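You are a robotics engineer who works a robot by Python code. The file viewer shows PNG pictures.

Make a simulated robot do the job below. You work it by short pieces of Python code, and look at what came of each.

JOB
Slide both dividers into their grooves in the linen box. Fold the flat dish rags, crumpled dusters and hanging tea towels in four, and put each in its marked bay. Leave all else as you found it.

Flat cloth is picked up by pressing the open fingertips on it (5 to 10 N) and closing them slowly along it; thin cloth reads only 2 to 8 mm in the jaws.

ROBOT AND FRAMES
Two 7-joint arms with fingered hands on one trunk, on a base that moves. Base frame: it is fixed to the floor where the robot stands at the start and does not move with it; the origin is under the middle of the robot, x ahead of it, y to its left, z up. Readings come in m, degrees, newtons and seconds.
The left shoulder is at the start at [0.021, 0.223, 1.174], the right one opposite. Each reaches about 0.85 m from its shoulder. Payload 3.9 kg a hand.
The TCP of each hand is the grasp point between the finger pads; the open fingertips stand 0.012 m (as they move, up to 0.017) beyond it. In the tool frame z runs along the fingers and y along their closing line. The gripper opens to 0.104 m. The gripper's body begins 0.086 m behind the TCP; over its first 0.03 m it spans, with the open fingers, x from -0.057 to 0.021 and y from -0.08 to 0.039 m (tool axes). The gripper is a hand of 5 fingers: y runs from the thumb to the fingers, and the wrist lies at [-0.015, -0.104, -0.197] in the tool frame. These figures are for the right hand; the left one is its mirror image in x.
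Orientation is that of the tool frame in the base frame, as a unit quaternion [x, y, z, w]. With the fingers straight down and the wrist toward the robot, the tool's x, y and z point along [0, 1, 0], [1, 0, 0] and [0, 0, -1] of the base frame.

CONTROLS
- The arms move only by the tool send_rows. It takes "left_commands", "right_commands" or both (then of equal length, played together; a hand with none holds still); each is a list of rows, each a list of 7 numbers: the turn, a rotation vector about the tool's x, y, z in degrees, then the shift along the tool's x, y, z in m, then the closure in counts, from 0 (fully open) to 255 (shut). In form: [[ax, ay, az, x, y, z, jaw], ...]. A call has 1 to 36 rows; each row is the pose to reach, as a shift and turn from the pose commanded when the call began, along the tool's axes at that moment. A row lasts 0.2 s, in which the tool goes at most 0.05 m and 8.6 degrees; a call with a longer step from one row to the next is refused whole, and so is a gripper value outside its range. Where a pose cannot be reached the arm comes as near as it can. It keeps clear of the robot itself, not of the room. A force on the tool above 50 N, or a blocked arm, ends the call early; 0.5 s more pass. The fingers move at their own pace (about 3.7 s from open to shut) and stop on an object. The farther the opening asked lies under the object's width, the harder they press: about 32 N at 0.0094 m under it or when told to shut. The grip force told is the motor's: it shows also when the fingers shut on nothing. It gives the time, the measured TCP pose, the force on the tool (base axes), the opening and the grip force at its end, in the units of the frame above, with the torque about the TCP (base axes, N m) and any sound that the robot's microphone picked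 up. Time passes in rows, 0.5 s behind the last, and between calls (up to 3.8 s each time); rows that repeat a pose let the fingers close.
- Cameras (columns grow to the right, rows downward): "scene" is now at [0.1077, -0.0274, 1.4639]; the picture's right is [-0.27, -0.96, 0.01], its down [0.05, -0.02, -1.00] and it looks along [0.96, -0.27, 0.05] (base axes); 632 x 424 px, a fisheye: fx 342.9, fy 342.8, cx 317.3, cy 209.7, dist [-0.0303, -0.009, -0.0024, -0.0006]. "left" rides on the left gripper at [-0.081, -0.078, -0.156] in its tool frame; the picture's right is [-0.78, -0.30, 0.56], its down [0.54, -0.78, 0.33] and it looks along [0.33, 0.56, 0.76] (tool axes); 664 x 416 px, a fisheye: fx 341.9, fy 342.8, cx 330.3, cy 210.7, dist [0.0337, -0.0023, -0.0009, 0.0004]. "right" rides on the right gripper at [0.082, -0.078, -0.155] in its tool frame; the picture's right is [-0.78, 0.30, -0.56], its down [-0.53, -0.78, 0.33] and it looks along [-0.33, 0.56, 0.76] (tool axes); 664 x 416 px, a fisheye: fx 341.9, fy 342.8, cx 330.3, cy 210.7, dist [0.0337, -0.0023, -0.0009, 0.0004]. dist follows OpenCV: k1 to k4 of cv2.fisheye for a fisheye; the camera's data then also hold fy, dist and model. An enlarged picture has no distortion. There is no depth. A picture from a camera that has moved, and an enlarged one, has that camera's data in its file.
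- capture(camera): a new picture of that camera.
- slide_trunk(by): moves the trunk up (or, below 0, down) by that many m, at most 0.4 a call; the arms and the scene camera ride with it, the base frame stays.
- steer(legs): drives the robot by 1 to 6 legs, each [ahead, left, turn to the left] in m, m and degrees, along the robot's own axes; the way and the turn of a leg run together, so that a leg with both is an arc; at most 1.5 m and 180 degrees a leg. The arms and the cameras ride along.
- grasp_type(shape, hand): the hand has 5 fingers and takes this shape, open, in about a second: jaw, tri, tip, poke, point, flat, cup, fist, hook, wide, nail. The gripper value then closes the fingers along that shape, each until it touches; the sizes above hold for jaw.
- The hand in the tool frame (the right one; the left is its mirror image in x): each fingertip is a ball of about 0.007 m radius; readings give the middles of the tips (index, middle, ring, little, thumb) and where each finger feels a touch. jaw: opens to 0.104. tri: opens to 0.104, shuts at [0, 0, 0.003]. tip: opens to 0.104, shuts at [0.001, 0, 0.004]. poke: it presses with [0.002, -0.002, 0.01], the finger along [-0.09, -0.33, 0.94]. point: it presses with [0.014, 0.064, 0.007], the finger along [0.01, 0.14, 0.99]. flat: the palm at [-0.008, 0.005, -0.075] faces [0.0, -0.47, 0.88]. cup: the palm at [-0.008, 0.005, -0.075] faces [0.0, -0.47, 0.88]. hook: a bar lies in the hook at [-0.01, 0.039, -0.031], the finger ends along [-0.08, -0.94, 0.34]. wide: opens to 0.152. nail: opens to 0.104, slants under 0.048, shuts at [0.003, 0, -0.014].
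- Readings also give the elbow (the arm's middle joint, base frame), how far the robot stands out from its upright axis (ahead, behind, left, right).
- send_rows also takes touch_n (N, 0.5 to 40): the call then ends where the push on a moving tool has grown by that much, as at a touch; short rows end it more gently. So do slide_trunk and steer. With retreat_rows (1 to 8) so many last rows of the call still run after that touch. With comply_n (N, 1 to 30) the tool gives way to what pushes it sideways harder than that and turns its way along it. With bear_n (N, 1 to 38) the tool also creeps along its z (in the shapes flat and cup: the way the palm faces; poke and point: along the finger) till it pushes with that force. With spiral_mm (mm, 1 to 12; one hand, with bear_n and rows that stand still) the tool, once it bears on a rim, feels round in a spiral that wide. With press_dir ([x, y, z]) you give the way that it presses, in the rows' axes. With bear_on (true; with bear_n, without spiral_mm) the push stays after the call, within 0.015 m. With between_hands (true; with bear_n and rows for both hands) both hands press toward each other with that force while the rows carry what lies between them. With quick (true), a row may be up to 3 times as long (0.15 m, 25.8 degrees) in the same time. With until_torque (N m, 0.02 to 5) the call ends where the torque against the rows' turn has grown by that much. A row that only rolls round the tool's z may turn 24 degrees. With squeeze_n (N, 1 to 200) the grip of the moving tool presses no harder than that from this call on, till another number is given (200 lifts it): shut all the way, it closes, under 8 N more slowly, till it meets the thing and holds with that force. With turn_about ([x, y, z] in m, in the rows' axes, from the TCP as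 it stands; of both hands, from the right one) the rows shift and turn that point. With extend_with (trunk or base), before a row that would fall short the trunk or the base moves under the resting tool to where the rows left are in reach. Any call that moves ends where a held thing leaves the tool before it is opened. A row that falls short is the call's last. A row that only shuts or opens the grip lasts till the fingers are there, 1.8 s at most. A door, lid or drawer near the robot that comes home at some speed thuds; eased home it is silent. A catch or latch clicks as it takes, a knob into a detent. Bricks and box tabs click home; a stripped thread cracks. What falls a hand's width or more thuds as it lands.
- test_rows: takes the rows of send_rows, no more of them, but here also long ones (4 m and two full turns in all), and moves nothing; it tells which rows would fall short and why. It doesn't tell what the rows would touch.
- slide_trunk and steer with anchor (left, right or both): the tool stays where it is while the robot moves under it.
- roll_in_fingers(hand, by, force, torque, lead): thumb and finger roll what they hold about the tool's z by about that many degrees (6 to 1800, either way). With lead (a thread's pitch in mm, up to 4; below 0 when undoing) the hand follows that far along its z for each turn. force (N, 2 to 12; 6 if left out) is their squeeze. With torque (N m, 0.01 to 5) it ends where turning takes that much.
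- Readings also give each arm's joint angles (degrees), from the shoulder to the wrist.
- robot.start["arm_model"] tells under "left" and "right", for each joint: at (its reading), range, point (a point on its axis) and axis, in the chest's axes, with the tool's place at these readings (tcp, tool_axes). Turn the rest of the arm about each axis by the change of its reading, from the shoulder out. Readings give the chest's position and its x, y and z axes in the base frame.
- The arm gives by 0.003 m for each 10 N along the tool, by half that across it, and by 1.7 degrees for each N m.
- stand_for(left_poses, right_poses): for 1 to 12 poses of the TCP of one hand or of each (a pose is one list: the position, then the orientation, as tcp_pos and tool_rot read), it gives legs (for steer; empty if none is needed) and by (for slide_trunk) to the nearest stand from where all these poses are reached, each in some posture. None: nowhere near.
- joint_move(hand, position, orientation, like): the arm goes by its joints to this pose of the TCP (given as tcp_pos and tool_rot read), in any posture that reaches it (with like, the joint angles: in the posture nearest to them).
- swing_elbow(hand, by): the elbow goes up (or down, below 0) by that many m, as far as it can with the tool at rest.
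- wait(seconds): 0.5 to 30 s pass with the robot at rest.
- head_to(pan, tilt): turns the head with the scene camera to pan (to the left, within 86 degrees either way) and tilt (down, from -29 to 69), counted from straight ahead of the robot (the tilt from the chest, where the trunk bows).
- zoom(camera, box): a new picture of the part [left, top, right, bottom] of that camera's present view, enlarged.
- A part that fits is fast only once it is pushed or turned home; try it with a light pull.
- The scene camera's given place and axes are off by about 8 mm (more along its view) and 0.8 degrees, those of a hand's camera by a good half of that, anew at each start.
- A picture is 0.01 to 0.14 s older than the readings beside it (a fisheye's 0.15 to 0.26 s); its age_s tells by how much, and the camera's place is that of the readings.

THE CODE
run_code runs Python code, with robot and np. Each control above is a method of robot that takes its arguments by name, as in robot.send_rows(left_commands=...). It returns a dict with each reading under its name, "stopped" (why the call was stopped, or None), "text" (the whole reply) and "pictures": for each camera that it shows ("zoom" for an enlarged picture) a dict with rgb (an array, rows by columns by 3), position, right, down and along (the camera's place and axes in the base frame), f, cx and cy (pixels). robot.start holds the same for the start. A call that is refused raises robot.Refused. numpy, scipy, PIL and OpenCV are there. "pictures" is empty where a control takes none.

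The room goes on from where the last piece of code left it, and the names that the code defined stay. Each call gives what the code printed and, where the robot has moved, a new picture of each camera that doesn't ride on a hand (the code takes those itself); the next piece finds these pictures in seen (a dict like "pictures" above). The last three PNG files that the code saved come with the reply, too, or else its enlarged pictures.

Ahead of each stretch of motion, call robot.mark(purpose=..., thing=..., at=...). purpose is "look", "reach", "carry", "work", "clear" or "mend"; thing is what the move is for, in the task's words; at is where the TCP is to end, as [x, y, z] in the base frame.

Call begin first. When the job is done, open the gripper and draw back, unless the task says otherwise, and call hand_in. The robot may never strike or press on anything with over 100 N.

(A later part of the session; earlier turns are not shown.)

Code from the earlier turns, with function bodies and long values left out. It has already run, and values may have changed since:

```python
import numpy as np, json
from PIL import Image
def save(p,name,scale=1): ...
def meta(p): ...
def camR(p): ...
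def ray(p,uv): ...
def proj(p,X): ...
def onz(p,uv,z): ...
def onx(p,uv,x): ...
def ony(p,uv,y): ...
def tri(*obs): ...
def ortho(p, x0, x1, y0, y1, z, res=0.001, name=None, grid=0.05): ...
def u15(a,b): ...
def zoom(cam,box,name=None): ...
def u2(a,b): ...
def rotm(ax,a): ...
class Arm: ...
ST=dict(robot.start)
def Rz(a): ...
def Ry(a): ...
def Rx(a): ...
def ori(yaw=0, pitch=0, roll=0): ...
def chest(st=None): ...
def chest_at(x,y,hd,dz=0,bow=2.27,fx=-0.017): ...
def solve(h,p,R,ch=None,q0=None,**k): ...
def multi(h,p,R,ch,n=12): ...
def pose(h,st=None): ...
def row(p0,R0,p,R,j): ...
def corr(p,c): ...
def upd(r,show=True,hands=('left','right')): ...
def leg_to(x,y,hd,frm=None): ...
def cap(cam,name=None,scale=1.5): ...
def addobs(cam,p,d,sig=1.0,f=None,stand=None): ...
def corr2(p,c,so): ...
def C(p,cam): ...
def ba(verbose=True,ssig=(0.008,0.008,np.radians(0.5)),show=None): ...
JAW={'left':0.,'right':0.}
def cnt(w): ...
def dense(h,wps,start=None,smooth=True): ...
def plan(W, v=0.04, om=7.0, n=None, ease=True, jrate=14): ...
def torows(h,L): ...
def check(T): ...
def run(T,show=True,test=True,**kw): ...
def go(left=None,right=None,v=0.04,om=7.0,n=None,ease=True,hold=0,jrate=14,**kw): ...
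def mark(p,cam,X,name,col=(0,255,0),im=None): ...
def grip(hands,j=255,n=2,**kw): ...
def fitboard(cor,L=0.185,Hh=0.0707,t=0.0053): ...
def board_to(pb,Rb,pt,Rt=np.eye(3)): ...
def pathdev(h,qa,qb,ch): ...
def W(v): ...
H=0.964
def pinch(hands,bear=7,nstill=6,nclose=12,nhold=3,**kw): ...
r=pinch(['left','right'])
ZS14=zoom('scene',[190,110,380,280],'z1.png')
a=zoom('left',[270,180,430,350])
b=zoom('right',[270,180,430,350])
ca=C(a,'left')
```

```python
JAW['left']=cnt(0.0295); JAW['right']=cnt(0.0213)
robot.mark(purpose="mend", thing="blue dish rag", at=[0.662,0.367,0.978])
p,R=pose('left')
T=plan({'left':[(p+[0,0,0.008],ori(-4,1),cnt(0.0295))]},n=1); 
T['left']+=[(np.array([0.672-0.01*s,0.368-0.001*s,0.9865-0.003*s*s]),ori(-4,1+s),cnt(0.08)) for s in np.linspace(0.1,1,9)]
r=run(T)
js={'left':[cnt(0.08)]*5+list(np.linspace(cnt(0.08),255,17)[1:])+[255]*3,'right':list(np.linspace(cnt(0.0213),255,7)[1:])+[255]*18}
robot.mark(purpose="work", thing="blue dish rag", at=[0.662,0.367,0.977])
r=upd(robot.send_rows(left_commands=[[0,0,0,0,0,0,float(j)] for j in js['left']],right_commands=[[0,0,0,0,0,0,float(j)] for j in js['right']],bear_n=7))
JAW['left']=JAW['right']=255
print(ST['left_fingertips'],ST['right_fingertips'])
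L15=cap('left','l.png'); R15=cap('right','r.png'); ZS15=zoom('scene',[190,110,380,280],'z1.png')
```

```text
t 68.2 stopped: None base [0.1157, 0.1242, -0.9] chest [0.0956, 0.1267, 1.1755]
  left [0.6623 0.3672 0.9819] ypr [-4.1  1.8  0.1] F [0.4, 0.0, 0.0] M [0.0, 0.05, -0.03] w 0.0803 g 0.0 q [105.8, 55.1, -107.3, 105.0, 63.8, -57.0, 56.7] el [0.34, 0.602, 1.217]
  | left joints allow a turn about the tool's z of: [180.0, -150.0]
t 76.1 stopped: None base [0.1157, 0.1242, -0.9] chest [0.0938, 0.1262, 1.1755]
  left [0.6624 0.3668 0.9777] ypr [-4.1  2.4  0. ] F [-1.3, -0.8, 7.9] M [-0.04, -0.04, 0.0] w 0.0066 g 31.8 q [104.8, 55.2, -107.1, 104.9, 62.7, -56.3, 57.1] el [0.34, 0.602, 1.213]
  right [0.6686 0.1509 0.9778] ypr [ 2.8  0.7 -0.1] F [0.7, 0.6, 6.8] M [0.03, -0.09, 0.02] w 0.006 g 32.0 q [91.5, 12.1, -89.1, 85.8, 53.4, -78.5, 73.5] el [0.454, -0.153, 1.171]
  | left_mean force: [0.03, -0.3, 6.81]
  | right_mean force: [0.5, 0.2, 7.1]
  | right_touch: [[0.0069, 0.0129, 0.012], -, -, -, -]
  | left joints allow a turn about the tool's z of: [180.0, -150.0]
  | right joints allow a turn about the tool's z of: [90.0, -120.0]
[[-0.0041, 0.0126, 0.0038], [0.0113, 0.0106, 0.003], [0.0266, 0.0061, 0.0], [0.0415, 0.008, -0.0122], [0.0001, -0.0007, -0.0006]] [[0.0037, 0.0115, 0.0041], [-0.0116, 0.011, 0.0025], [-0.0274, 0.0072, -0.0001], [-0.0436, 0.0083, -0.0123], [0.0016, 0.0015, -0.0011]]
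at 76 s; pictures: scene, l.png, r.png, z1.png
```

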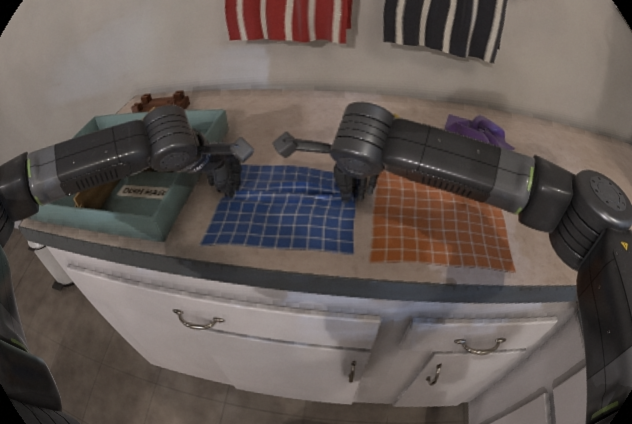

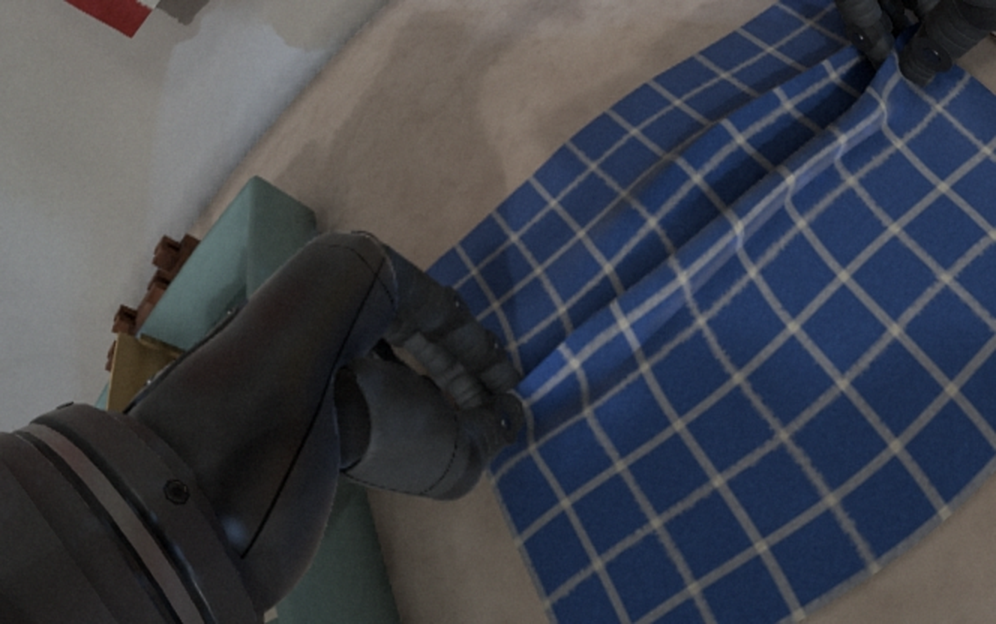

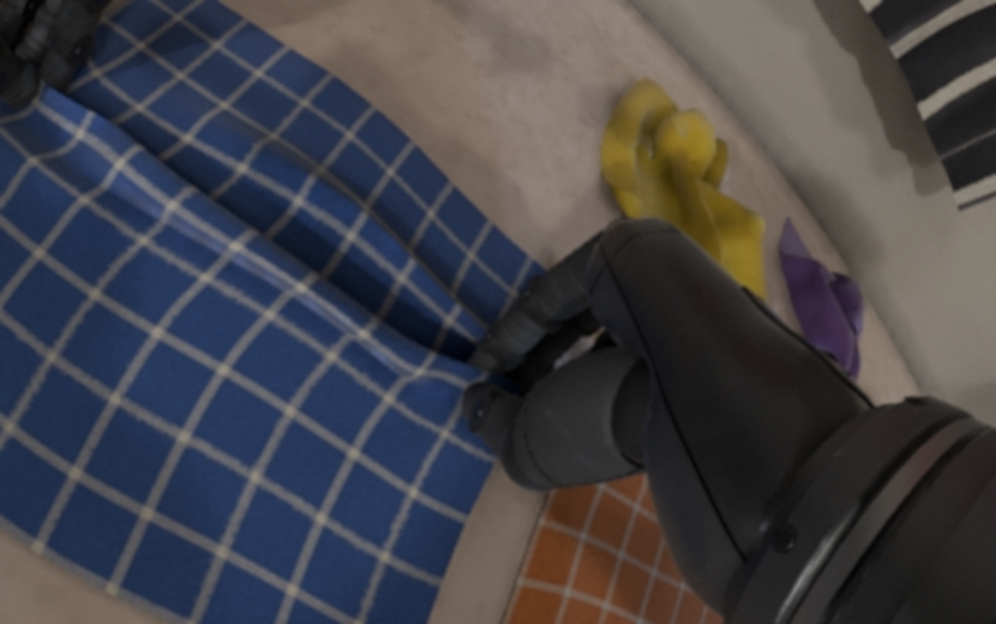

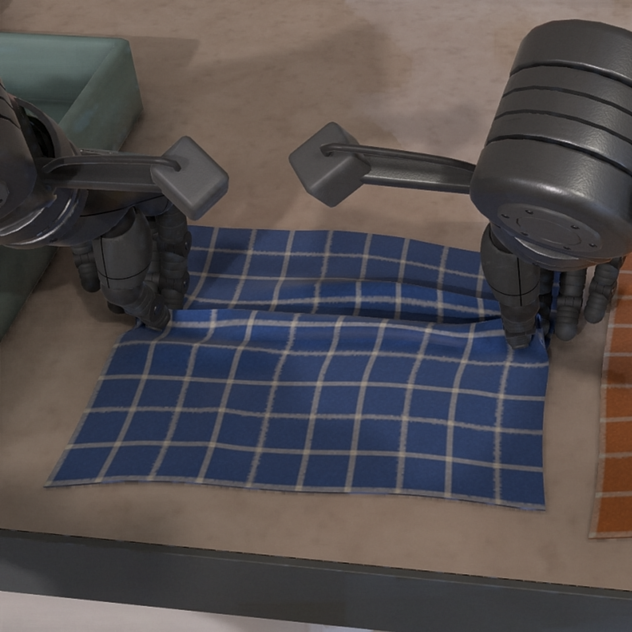

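```python
robot.mark(purpose="work", thing="blue dish rag", at=[0.735,0.367,1.125])
pl,Rl=pose('left'); pr,Rr=pose('right')
r=go(left=[([0.668,0.367,1.03],ori(-4,2)),([0.735,0.368,1.125],ori(-4,10))],right=[([0.671,0.151,1.03],ori(3,1)),([0.735,0.150,1.125],ori(3,10))],v=0.025)
L16=cap('left','l.png'); R16=cap('right','r.png'); ZS16=zoom('scene',[170,40,400,280],'z1.png')
```

```text
t 78.5 stopped: None base [0.1157, 0.1242, -0.9] chest [0.096, 0.1267, 1.1771]
  left [0.7367 0.3682 1.1202] ypr [-4.   9.5  0.3] F [0.1, -0.4, -0.2] M [0.03, -0.01, 0.02] w 0.0021 g 31.5 q [113.6, 47.5, -99.7, 88.2, 73.6, -60.6, 43.5] el [0.361, 0.572, 1.259]
  right [0.736  0.1494 1.1212] ypr [ 3.   9.4 -0.4] F [-0.3, -0.1, -0.1] M [0.01, -0.02, 0.01] w 0.0059 g 32.3 q [102.4, 8.1, -82.4, 71.5, 56.4, -78.3, 60.8] el [0.451, -0.13, 1.237]
  | left joints allow a turn about the tool's z of: [90.0, -120.0]
  | right joints allow a turn about the tool's z of: [60.0, -90.0]
at 80 s; pictures: scene, l.png, r.png, z1.png
```

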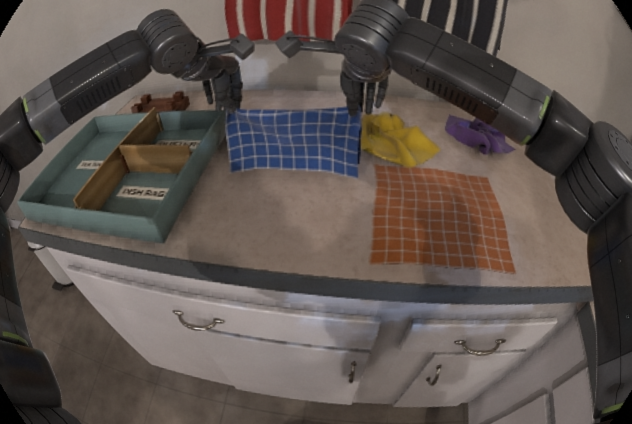

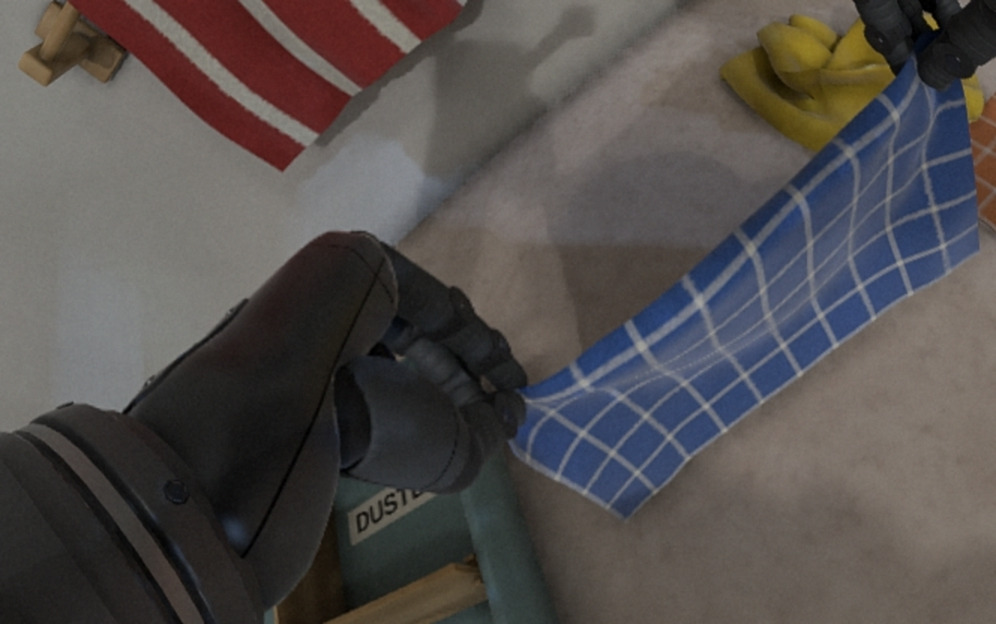

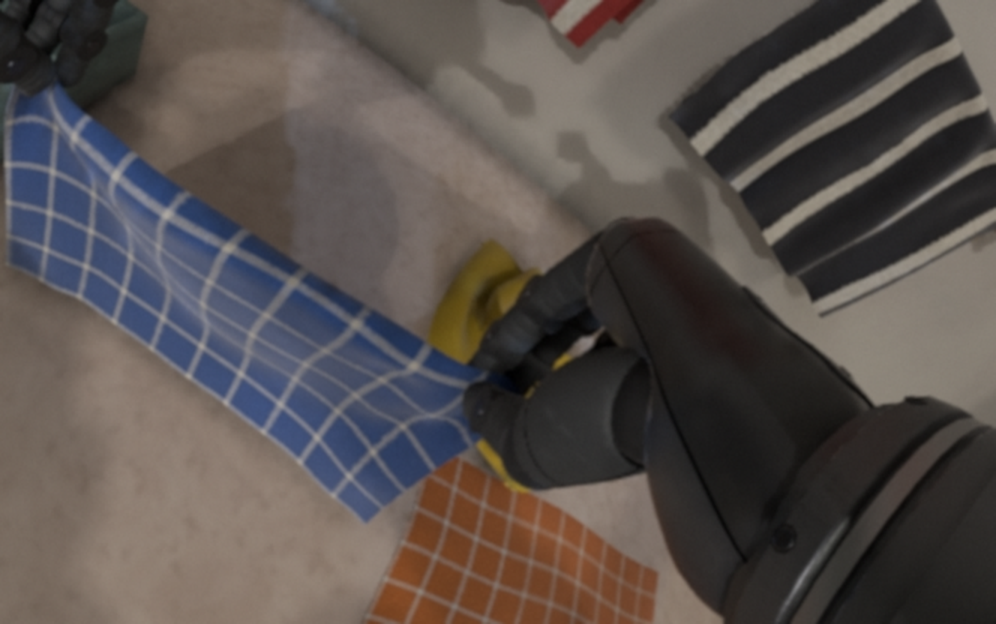

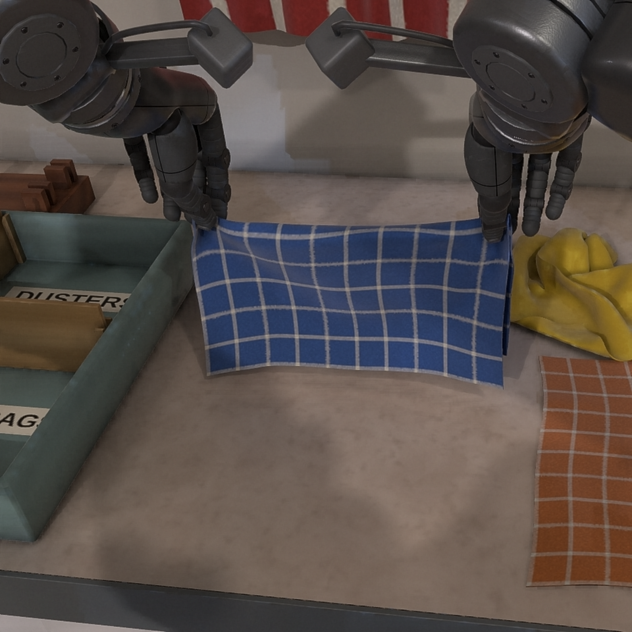

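```python
robot.mark(purpose="work", thing="blue dish rag", at=[0.572,0.368,0.984])
path=[(0.718,1.088,18),(0.675,1.066,25),(0.622,1.03,25),(0.588,0.998,25),(0.572,0.985,25)]
r=go(left=[([x,0.368,z],ori(-4,pt)) for x,z,pt in path],right=[([x,0.149,z],ori(3,pt)) for x,z,pt in path],v=0.022)
L17=cap('left','l.png'); R17=cap('right','r.png'); ZS17=zoom('scene',[170,110,400,300],'z1.png')
```

```text
t 82.8 stopped: None base [0.1157, 0.1242, -0.9] chest [0.0949, 0.1266, 1.1743]
  left [0.571  0.3675 0.9848] ypr [-3.7 24.9 -0.1] F [0.1, -0.2, 0.1] M [0.01, -0.02, 0.01] w 0.002 g 32.3 q [95.5, 73.9, -106.3, 137.7, 17.8, -60.5, 85.0] el [0.252, 0.655, 1.174]
  right [0.5725 0.1499 0.9844] ypr [ 2.8 25.4  0.5] F [-0.5, 0.0, 0.1] M [0.0, 0.01, -0.01] w 0.0059 g 31.8 q [90.0, 15.5, -98.8, 120.4, 22.2, -96.6, 102.1] el [0.45, -0.173, 1.157]
  | left joints allow a turn about the tool's z of: [40.0, -90.0]
  | right joints allow a turn about the tool's z of: [70.0, -80.0]
at 84 s; pictures: scene, l.png, r.png, z1.png
```

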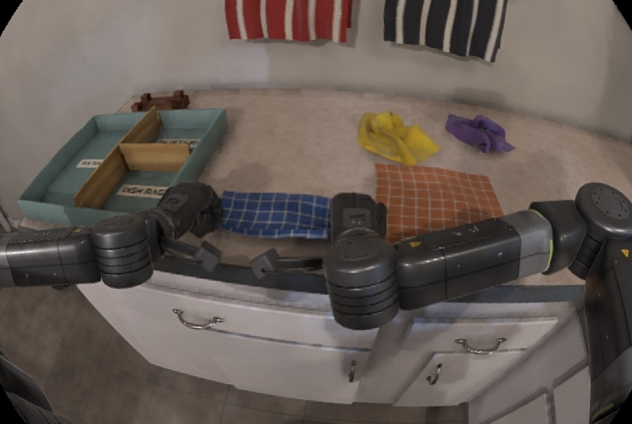

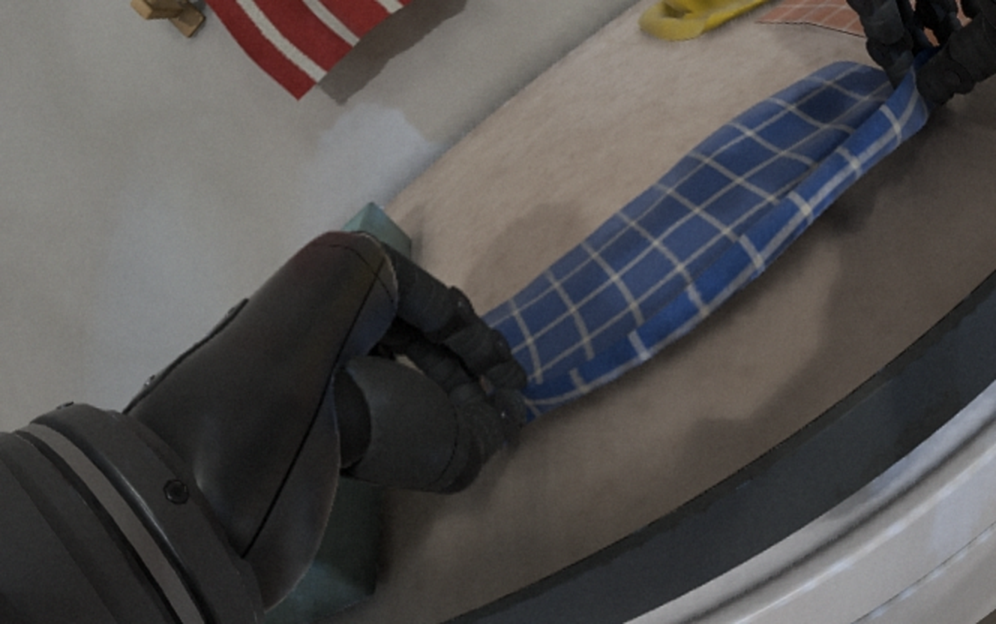

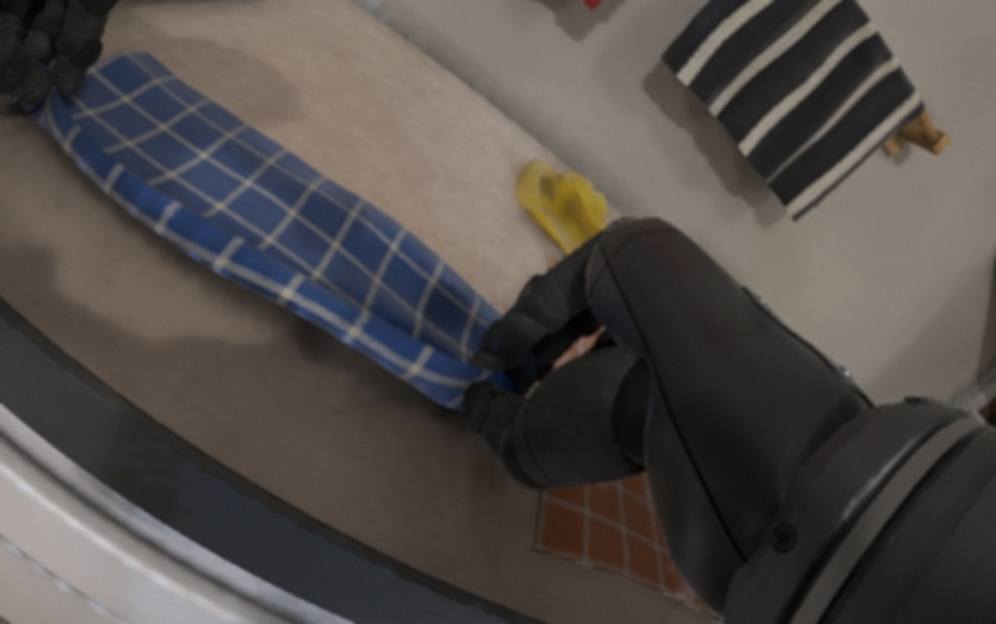

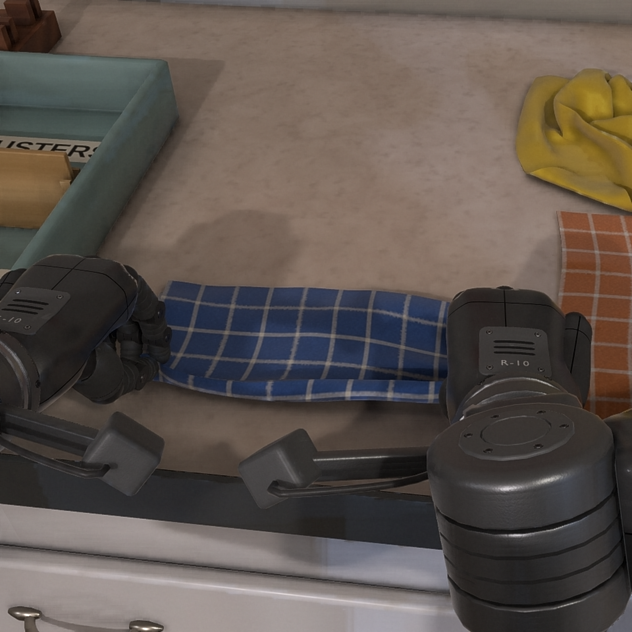

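```python
ortho(C(ZS17,'scene'),0.48,0.80,0.08,0.46,H+0.006,res=0.0005,name='o.png');
a=zoom('left',[300,20,640,300]); b=zoom('right',[10,20,350,300]); Image.fromarray(np.hstack([a['rgb'],b['rgb']])).save('z1.png')
```

```text
at 87 s; pictures: o.png, z1.png
```

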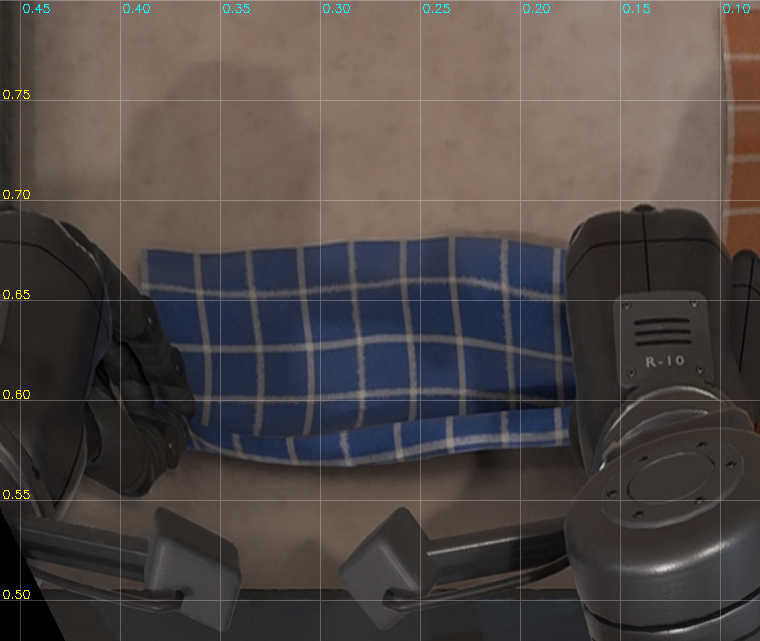

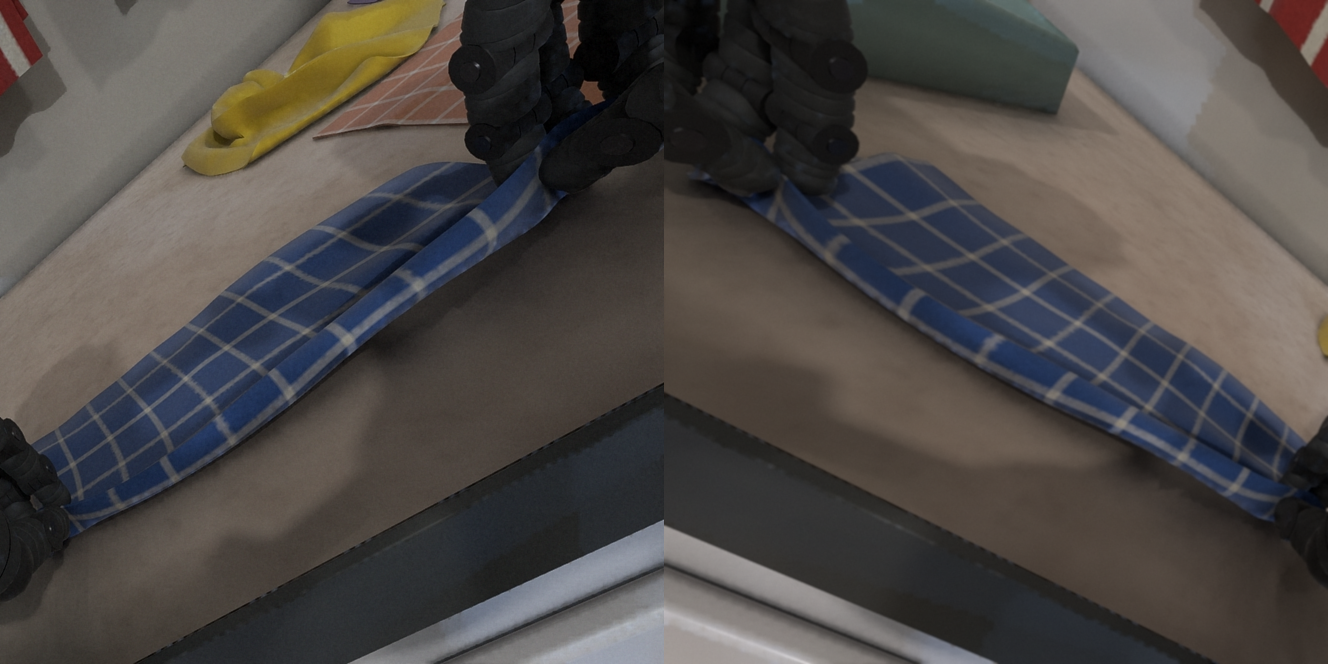

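```python
print('NL',tri((C(ZS16,'scene'),(208,377)),(C(L16,'left'),u15(625,519)),(C(R16,'right'),u15(8,264))))
print('NR',tri((C(ZS16,'scene'),(502,387)),(C(L16,'left'),u15(979,252)),(C(R16,'right'),u15(367,523))))
print('FR',[onz(C(ZS16,'scene'),(506,355),z) for z in (0.99,1.0,1.01)])
print('hump',tri((C(ZS17,'scene'),(303,308)),(C(a,'left'),(163,367))),tri((C(ZS17,'scene'),(303,308)),(C(a,'left'),(211,330))))
print('FL corner',tri((C(ZS17,'scene'),(172,281)),(C(b,'right'),(268,165))))
```

```text
NL (array([0.7205, 0.388 , 0.9791]), [0.0006, 0.0025, 0.0024])
NR (array([0.715 , 0.1328, 0.995 ]), [0.0002, 0.0037, 0.0037])
FR [array([0.766 , 0.1308, 0.99  ]), array([0.7524, 0.131 , 1.    ]), array([0.7387, 0.1313, 1.01  ])]
hump (array([0.666 , 0.2852, 0.9615]), [0.0003, 0.0003]) (array([0.6157, 0.2659, 0.9992]), [0.0085, 0.0085])
FL corner (array([0.6754, 0.3893, 0.9675]), [0.0023, 0.0023])
at 87 s; pictures: none, as the robot has not moved
```

```python
robot.mark(purpose="mend", thing="blue dish rag", at=[0.578,0.368,0.985])
path=[(0.585,1.04,22),(0.64,1.115,20),(0.73,1.138,20),(0.80,1.13,22)]
r=go(left=[([x,0.368,z],ori(-4,pt)) for x,z,pt in path],right=[([x,0.149,z],ori(3,pt)) for x,z,pt in path],v=0.035)
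L18=cap('left'); R18=cap('right'); ZS18=zoom('scene',[170,40,400,280],'z1.png')
path=[(0.775,1.098,25,0.006),(0.73,1.085,25,0.006),(0.685,1.075,25,0.004)]
r=go(left=[([x,0.368,z+d],ori(-4,pt)) for x,z,pt,d in path],right=[([x,0.149,z-d],ori(3,pt)) for x,z,pt,d in path],v=0.022)
L19=cap('left','l.png'); R19=cap('right'); ZS19=zoom('scene',[170,40,400,280],'z2.png')
```

```text
t 90.0 stopped: None base [0.1157, 0.1242, -0.9] chest [0.0958, 0.1267, 1.1779]
  left [0.7998 0.3679 1.1308] ypr [-3.8 22.2 -0.2] F [0.0, 0.1, -0.3] M [-0.03, -0.02, -0.02] w 0.002 g 31.9 q [108.2, 45.0, -97.5, 81.9, 61.2, -48.4, 47.5] el [0.377, 0.561, 1.243]
  right [0.7998 0.1495 1.13  ] ypr [ 3.2 21.9 -0.1] F [-0.5, -0.1, -0.1] M [0.02, -0.01, 0.01] w 0.0059 g 31.8 q [99.5, 6.0, -83.0, 64.4, 43.5, -67.0, 61.4] el [0.454, -0.118, 1.221]
  | left joints allow a turn about the tool's z of: [80.0, -110.0]
  | right joints allow a turn about the tool's z of: [50.0, -80.0]
t 92.8 stopped: None base [0.1157, 0.1242, -0.9] chest [0.0956, 0.1265, 1.1757]
  left [0.6855 0.3683 1.0783] ypr [-4.4 24.8  0.2] F [0.0, -0.3, -0.1] M [0.02, -0.01, 0.02] w 0.0019 g 31.8 q [105.5, 61.8, -98.7, 114.4, 42.4, -54.7, 67.1] el [0.31, 0.624, 1.212]
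  right [0.6859 0.149  1.0696] ypr [ 2.9 25.   0.2] F [-0.5, -0.3, -0.1] M [0.04, 0.0, 0.03] w 0.0059 g 32.5 q [95.6, 15.9, -88.5, 99.4, 32.2, -81.8, 83.6] el [0.449, -0.174, 1.1939]
  | left joints allow a turn about the tool's z of: [30.0, -130.0]
  | right joints allow a turn about the tool's z of: [130.0, -170.0]
at 94 s; pictures: scene, z1.png, l.png, z2.png
```

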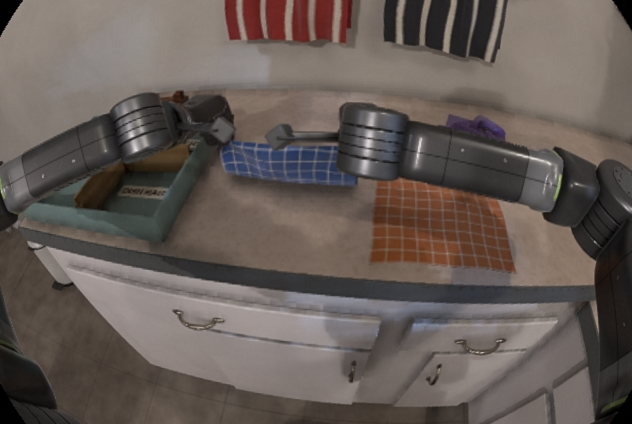

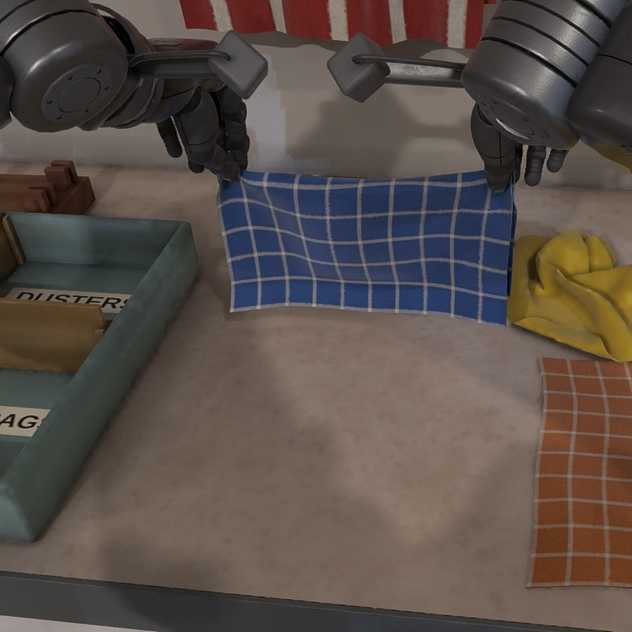

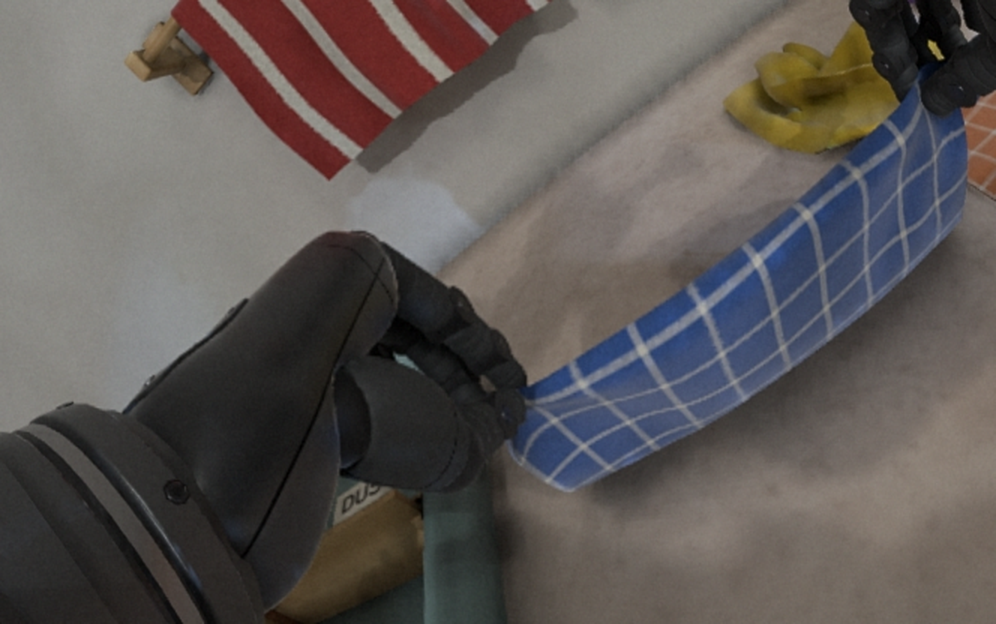

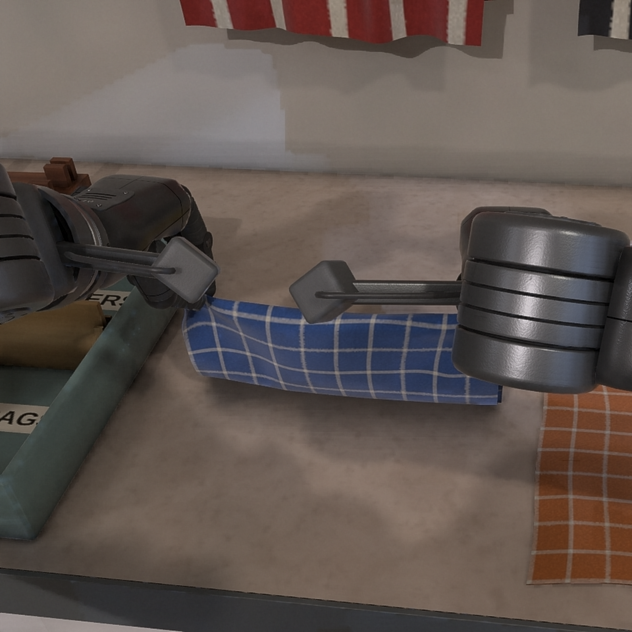

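```python
robot.mark(purpose="work", thing="blue dish rag", at=[0.578,0.368,0.985])
path=[(0.645,1.045,25),(0.605,1.006,25),(0.578,0.985,25)]
r=go(left=[([x,0.368,z],ori(-4,pt)) for x,z,pt in path],right=[([x,0.149,z],ori(3,pt)) for x,z,pt in path],v=0.022)
L20=cap('left','l.png'); R20=cap('right','r.png'); ZS20=zoom('scene',[170,110,400,300])
ortho(C(ZS20,'scene'),0.48,0.80,0.08,0.46,H+0.006,res=0.0005,name='o.png');
```

```text
t 96.2 stopped: None base [0.1157, 0.1242, -0.9] chest [0.0949, 0.1267, 1.1748]
  left [0.5776 0.3673 0.9851] ypr [-3.9 24.8  0.2] F [0.4, 0.0, 0.5] M [0.0, 0.07, 0.0] w 0.0019 g 31.9 q [93.4, 73.2, -103.7, 136.5, 18.4, -60.4, 83.9] el [0.255, 0.654, 1.171]
  right [0.5772 0.1493 0.9856] ypr [ 2.9 25.   0.2] F [-0.7, -0.1, 0.1] M [0.02, -0.02, 0.01] w 0.0059 g 31.7 q [87.9, 16.0, -96.4, 119.5, 21.5, -96.7, 98.9] el [0.4479, -0.175, 1.148]
  | left joints allow a turn about the tool's z of: [40.0, -90.0]
  | right joints allow a turn about the tool's z of: [70.0, -80.0]
at 97 s; pictures: scene, l.png, r.png, o.png
```

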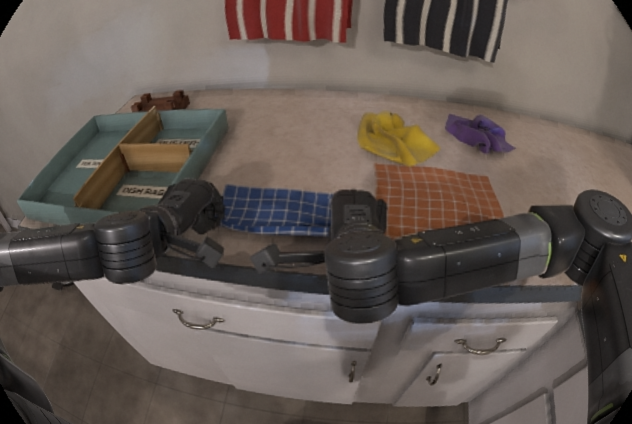

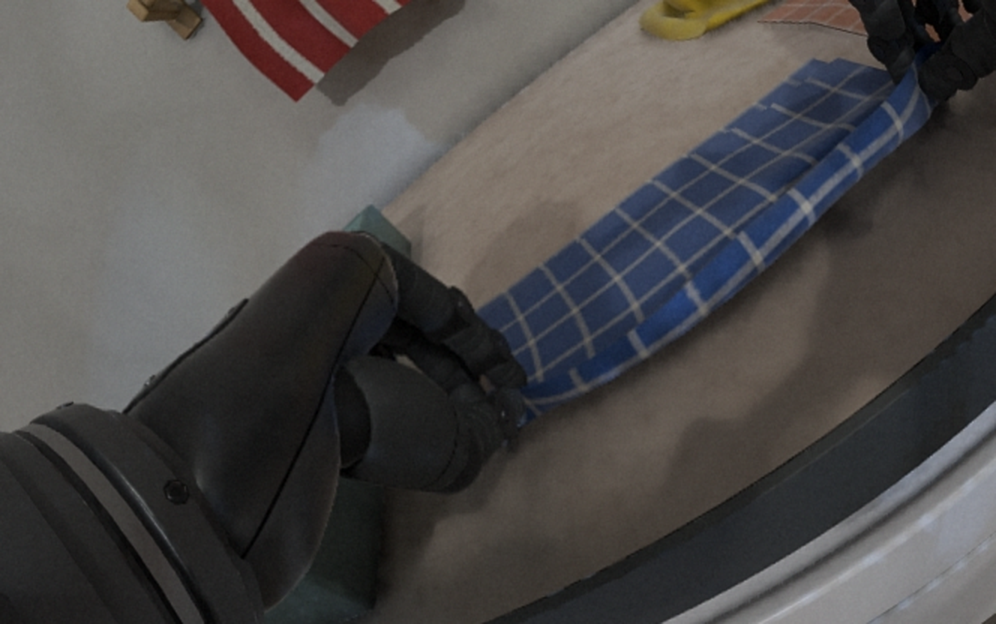

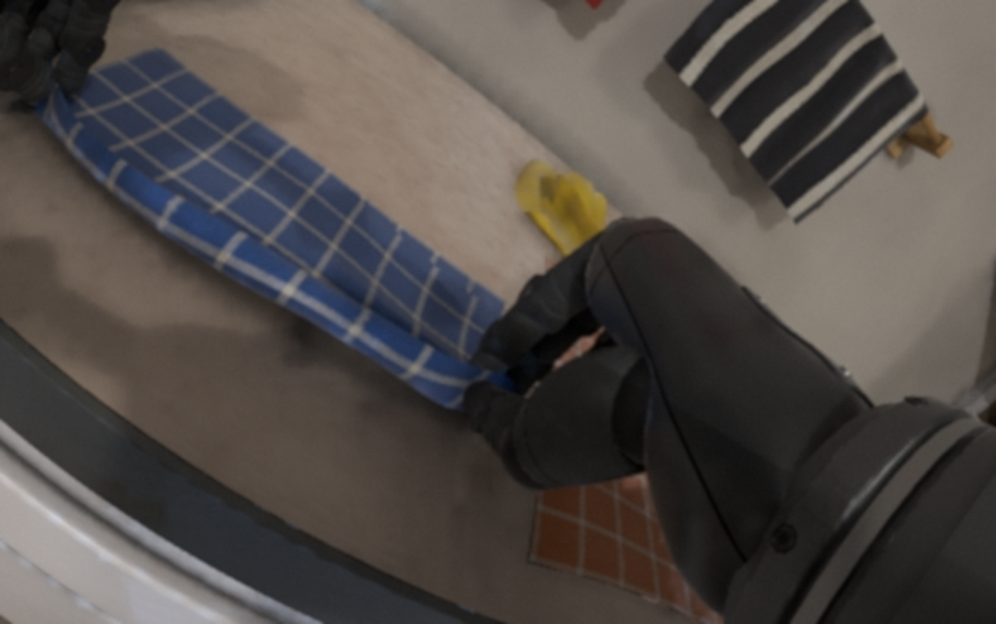

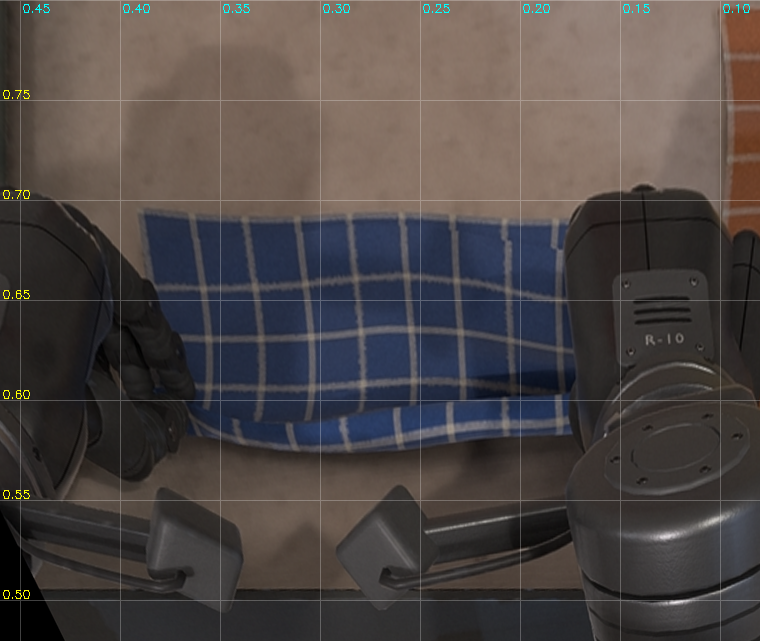

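```python
robot.mark(purpose="clear", thing="blue dish rag", at=[0.62,0.30,1.07])
pl,Rl=pose('left'); pr,Rr=pose('right')
j=cnt(0.035); JAW['left']=JAW['right']=j
T=plan({'left':[(pl+[-0.012,0,0.03],ori(-4,20),cnt(0.045)),([0.585,0.36,1.07],ori(-35,10),cnt(0.07)),([0.625,0.30,1.07],ori(-80,3),cnt(0.085))],
        'right':[(pr+[-0.012,0,0.03],ori(3,20),cnt(0.045)),([0.59,0.05,1.08],ori(3,10),cnt(0.07)),([0.64,-0.13,1.10],ori(3,3),cnt(0.085))]},v=0.04)
for h,(p,R) in (('left',(pl,Rl)),('right',(pr,Rr))): T[h]=[(p,R,j)]+T[h]
r=run(T)
L21=cap('left','l.png'); R21=cap('right','r.png'); ZS21=zoom('scene',[170,110,400,300])
ortho(C(ZS21,'scene'),0.48,0.80,0.08,0.46,H+0.006,res=0.0005,name='o.png');
```

```text
t 102.7 stopped: None base [0.1157, 0.1242, -0.9] chest [0.0953, 0.1249, 1.1767]
  left [0.6248 0.3    1.0706] ypr [-80.2   3.1   0.1] F [0.1, -0.1, -0.1] M [0.0, 0.0, -0.03] w 0.0843 g 0.0 q [102.7, 49.2, -90.3, 84.5, 124.3, -69.2, -46.8] el [0.366, 0.579, 1.217]
  right [ 0.6396 -0.1302  1.1014] ypr [ 2.8  3.1 -0.2] F [0.0, 0.0, -0.2] M [0.0, -0.01, -0.01] w 0.0869 g 0.1 q [94.8, 54.9, -71.6, 105.4, 67.9, -81.4, 45.3] el [0.329, -0.359, 1.192]
  | left joints allow a turn about the tool's z of: [110.0, -230.0]
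  | right joints allow a turn about the tool's z of: [150.0, -130.0]
at 103 s; pictures: scene, l.png, r.png, o.png
```

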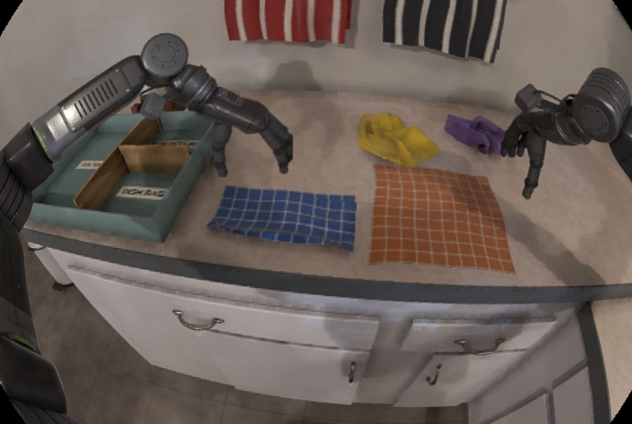

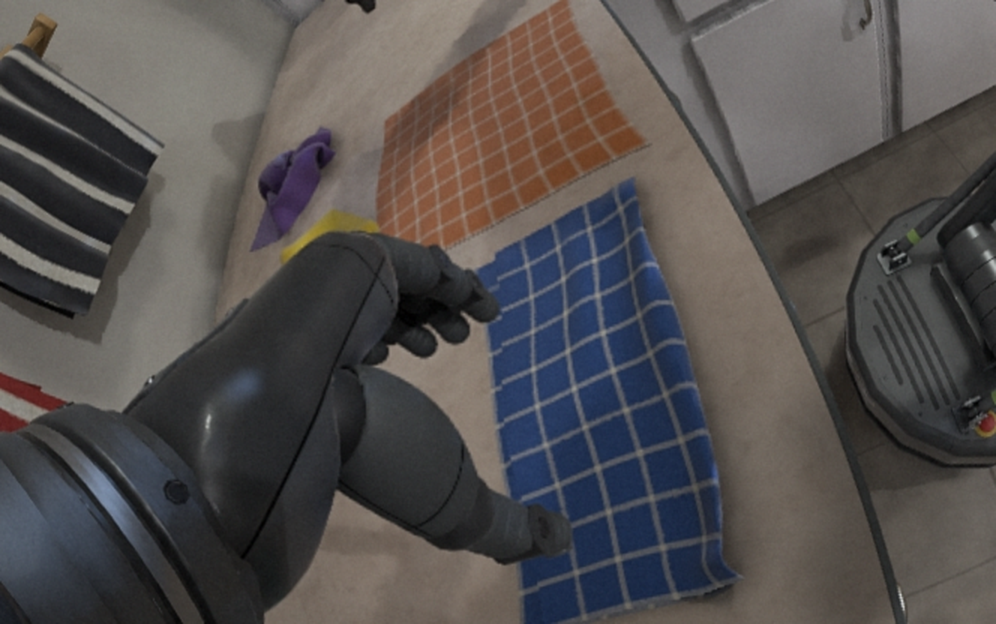

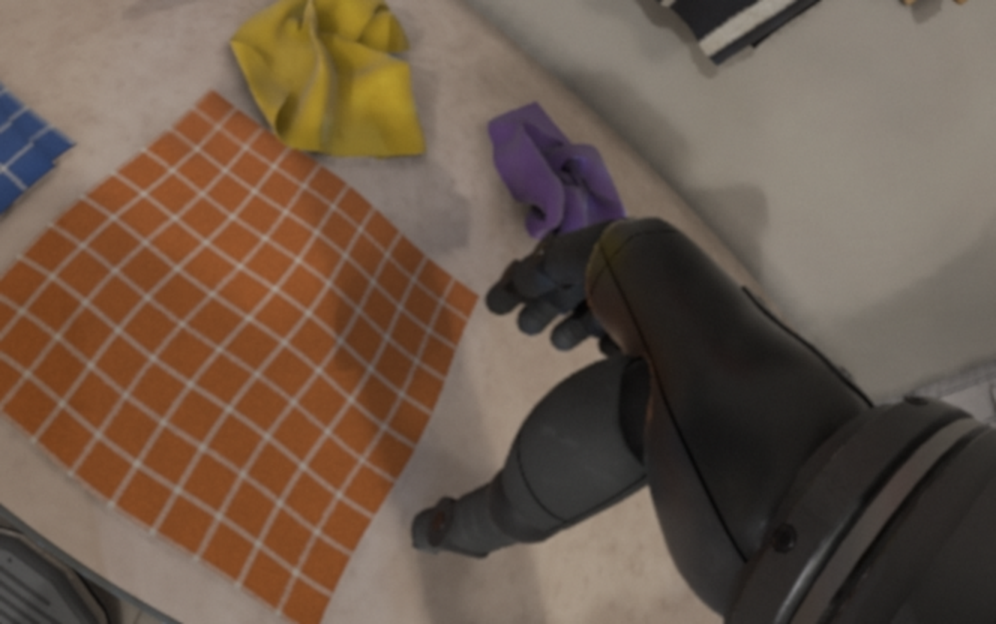

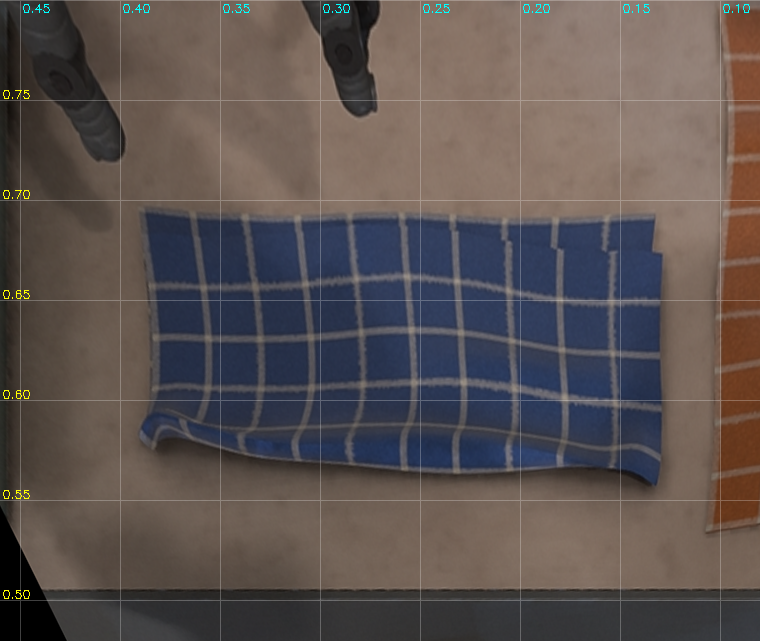

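```python
robot.mark(purpose="reach", thing="blue dish rag", at=[0.617,0.263,0.98])
r=go(left=[([0.618,0.266,1.02],ori(-90,2.5),cnt(0.085)),([0.617,0.263,0.99],ori(-90,2.5),cnt(0.085))],v=0.035)
robot.mark(purpose="work", thing="blue dish rag", at=[0.617,0.263,0.98])
r=pinch(['left'],bear=8,nstill=6,nclose=16,nhold=2)
L22=cap('left','l.png'); ZS22=zoom('scene',[190,130,380,280],'z1.png')
```

```text
t 104.1 stopped: None base [0.1157, 0.1242, -0.9] chest [0.095, 0.1247, 1.1794]
  left [0.6172 0.2633 0.9892] ypr [-89.8   2.4   0.3] F [0.3, -0.2, 0.1] M [0.04, 0.03, -0.04] w 0.0843 g 0.0 q [93.4, 44.6, -91.2, 84.5, 122.7, -65.0, -56.3] el [0.387, 0.559, 1.184]
  | left joints allow a turn about the tool's z of: [120.0, -210.0]
t 107.8 stopped: stopped in row 11 (left hand): the held thing left the tool; the commanded pose is now the measured one base [0.1157, 0.1242, -0.9] chest [0.0942, 0.1243, 1.1794]
  left [0.6174 0.2622 0.9792] ypr [-89.8   1.9   0.5] F [0.0, -0.9, 3.1] M [0.11, 0.0, -0.02] w 0.0584 g 0.1 q [92.3, 44.3, -91.2, 84.6, 121.5, -64.2, -56.4] el [0.388, 0.558, 1.179]
  | left_mean force: [0.25, 0.08, 5.57]
  | right_mean force: [-0.01, -0.01, -0.03]
  | left joints allow a turn about the tool's z of: [120.0, -210.0]
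  | stopped in row 11 (left hand): the held thing left the tool; the commanded pose is now the measured one
left tips [[-0.006, 0.0422, 0.0038], [0.0109, 0.0377, 0.004], [0.027, 0.0368, 0.0002], [0.0419, 0.0388, -0.0124], [0.0004, -0.0369, 0.0027]]
at 108 s; pictures: scene, l.png, z1.png
```

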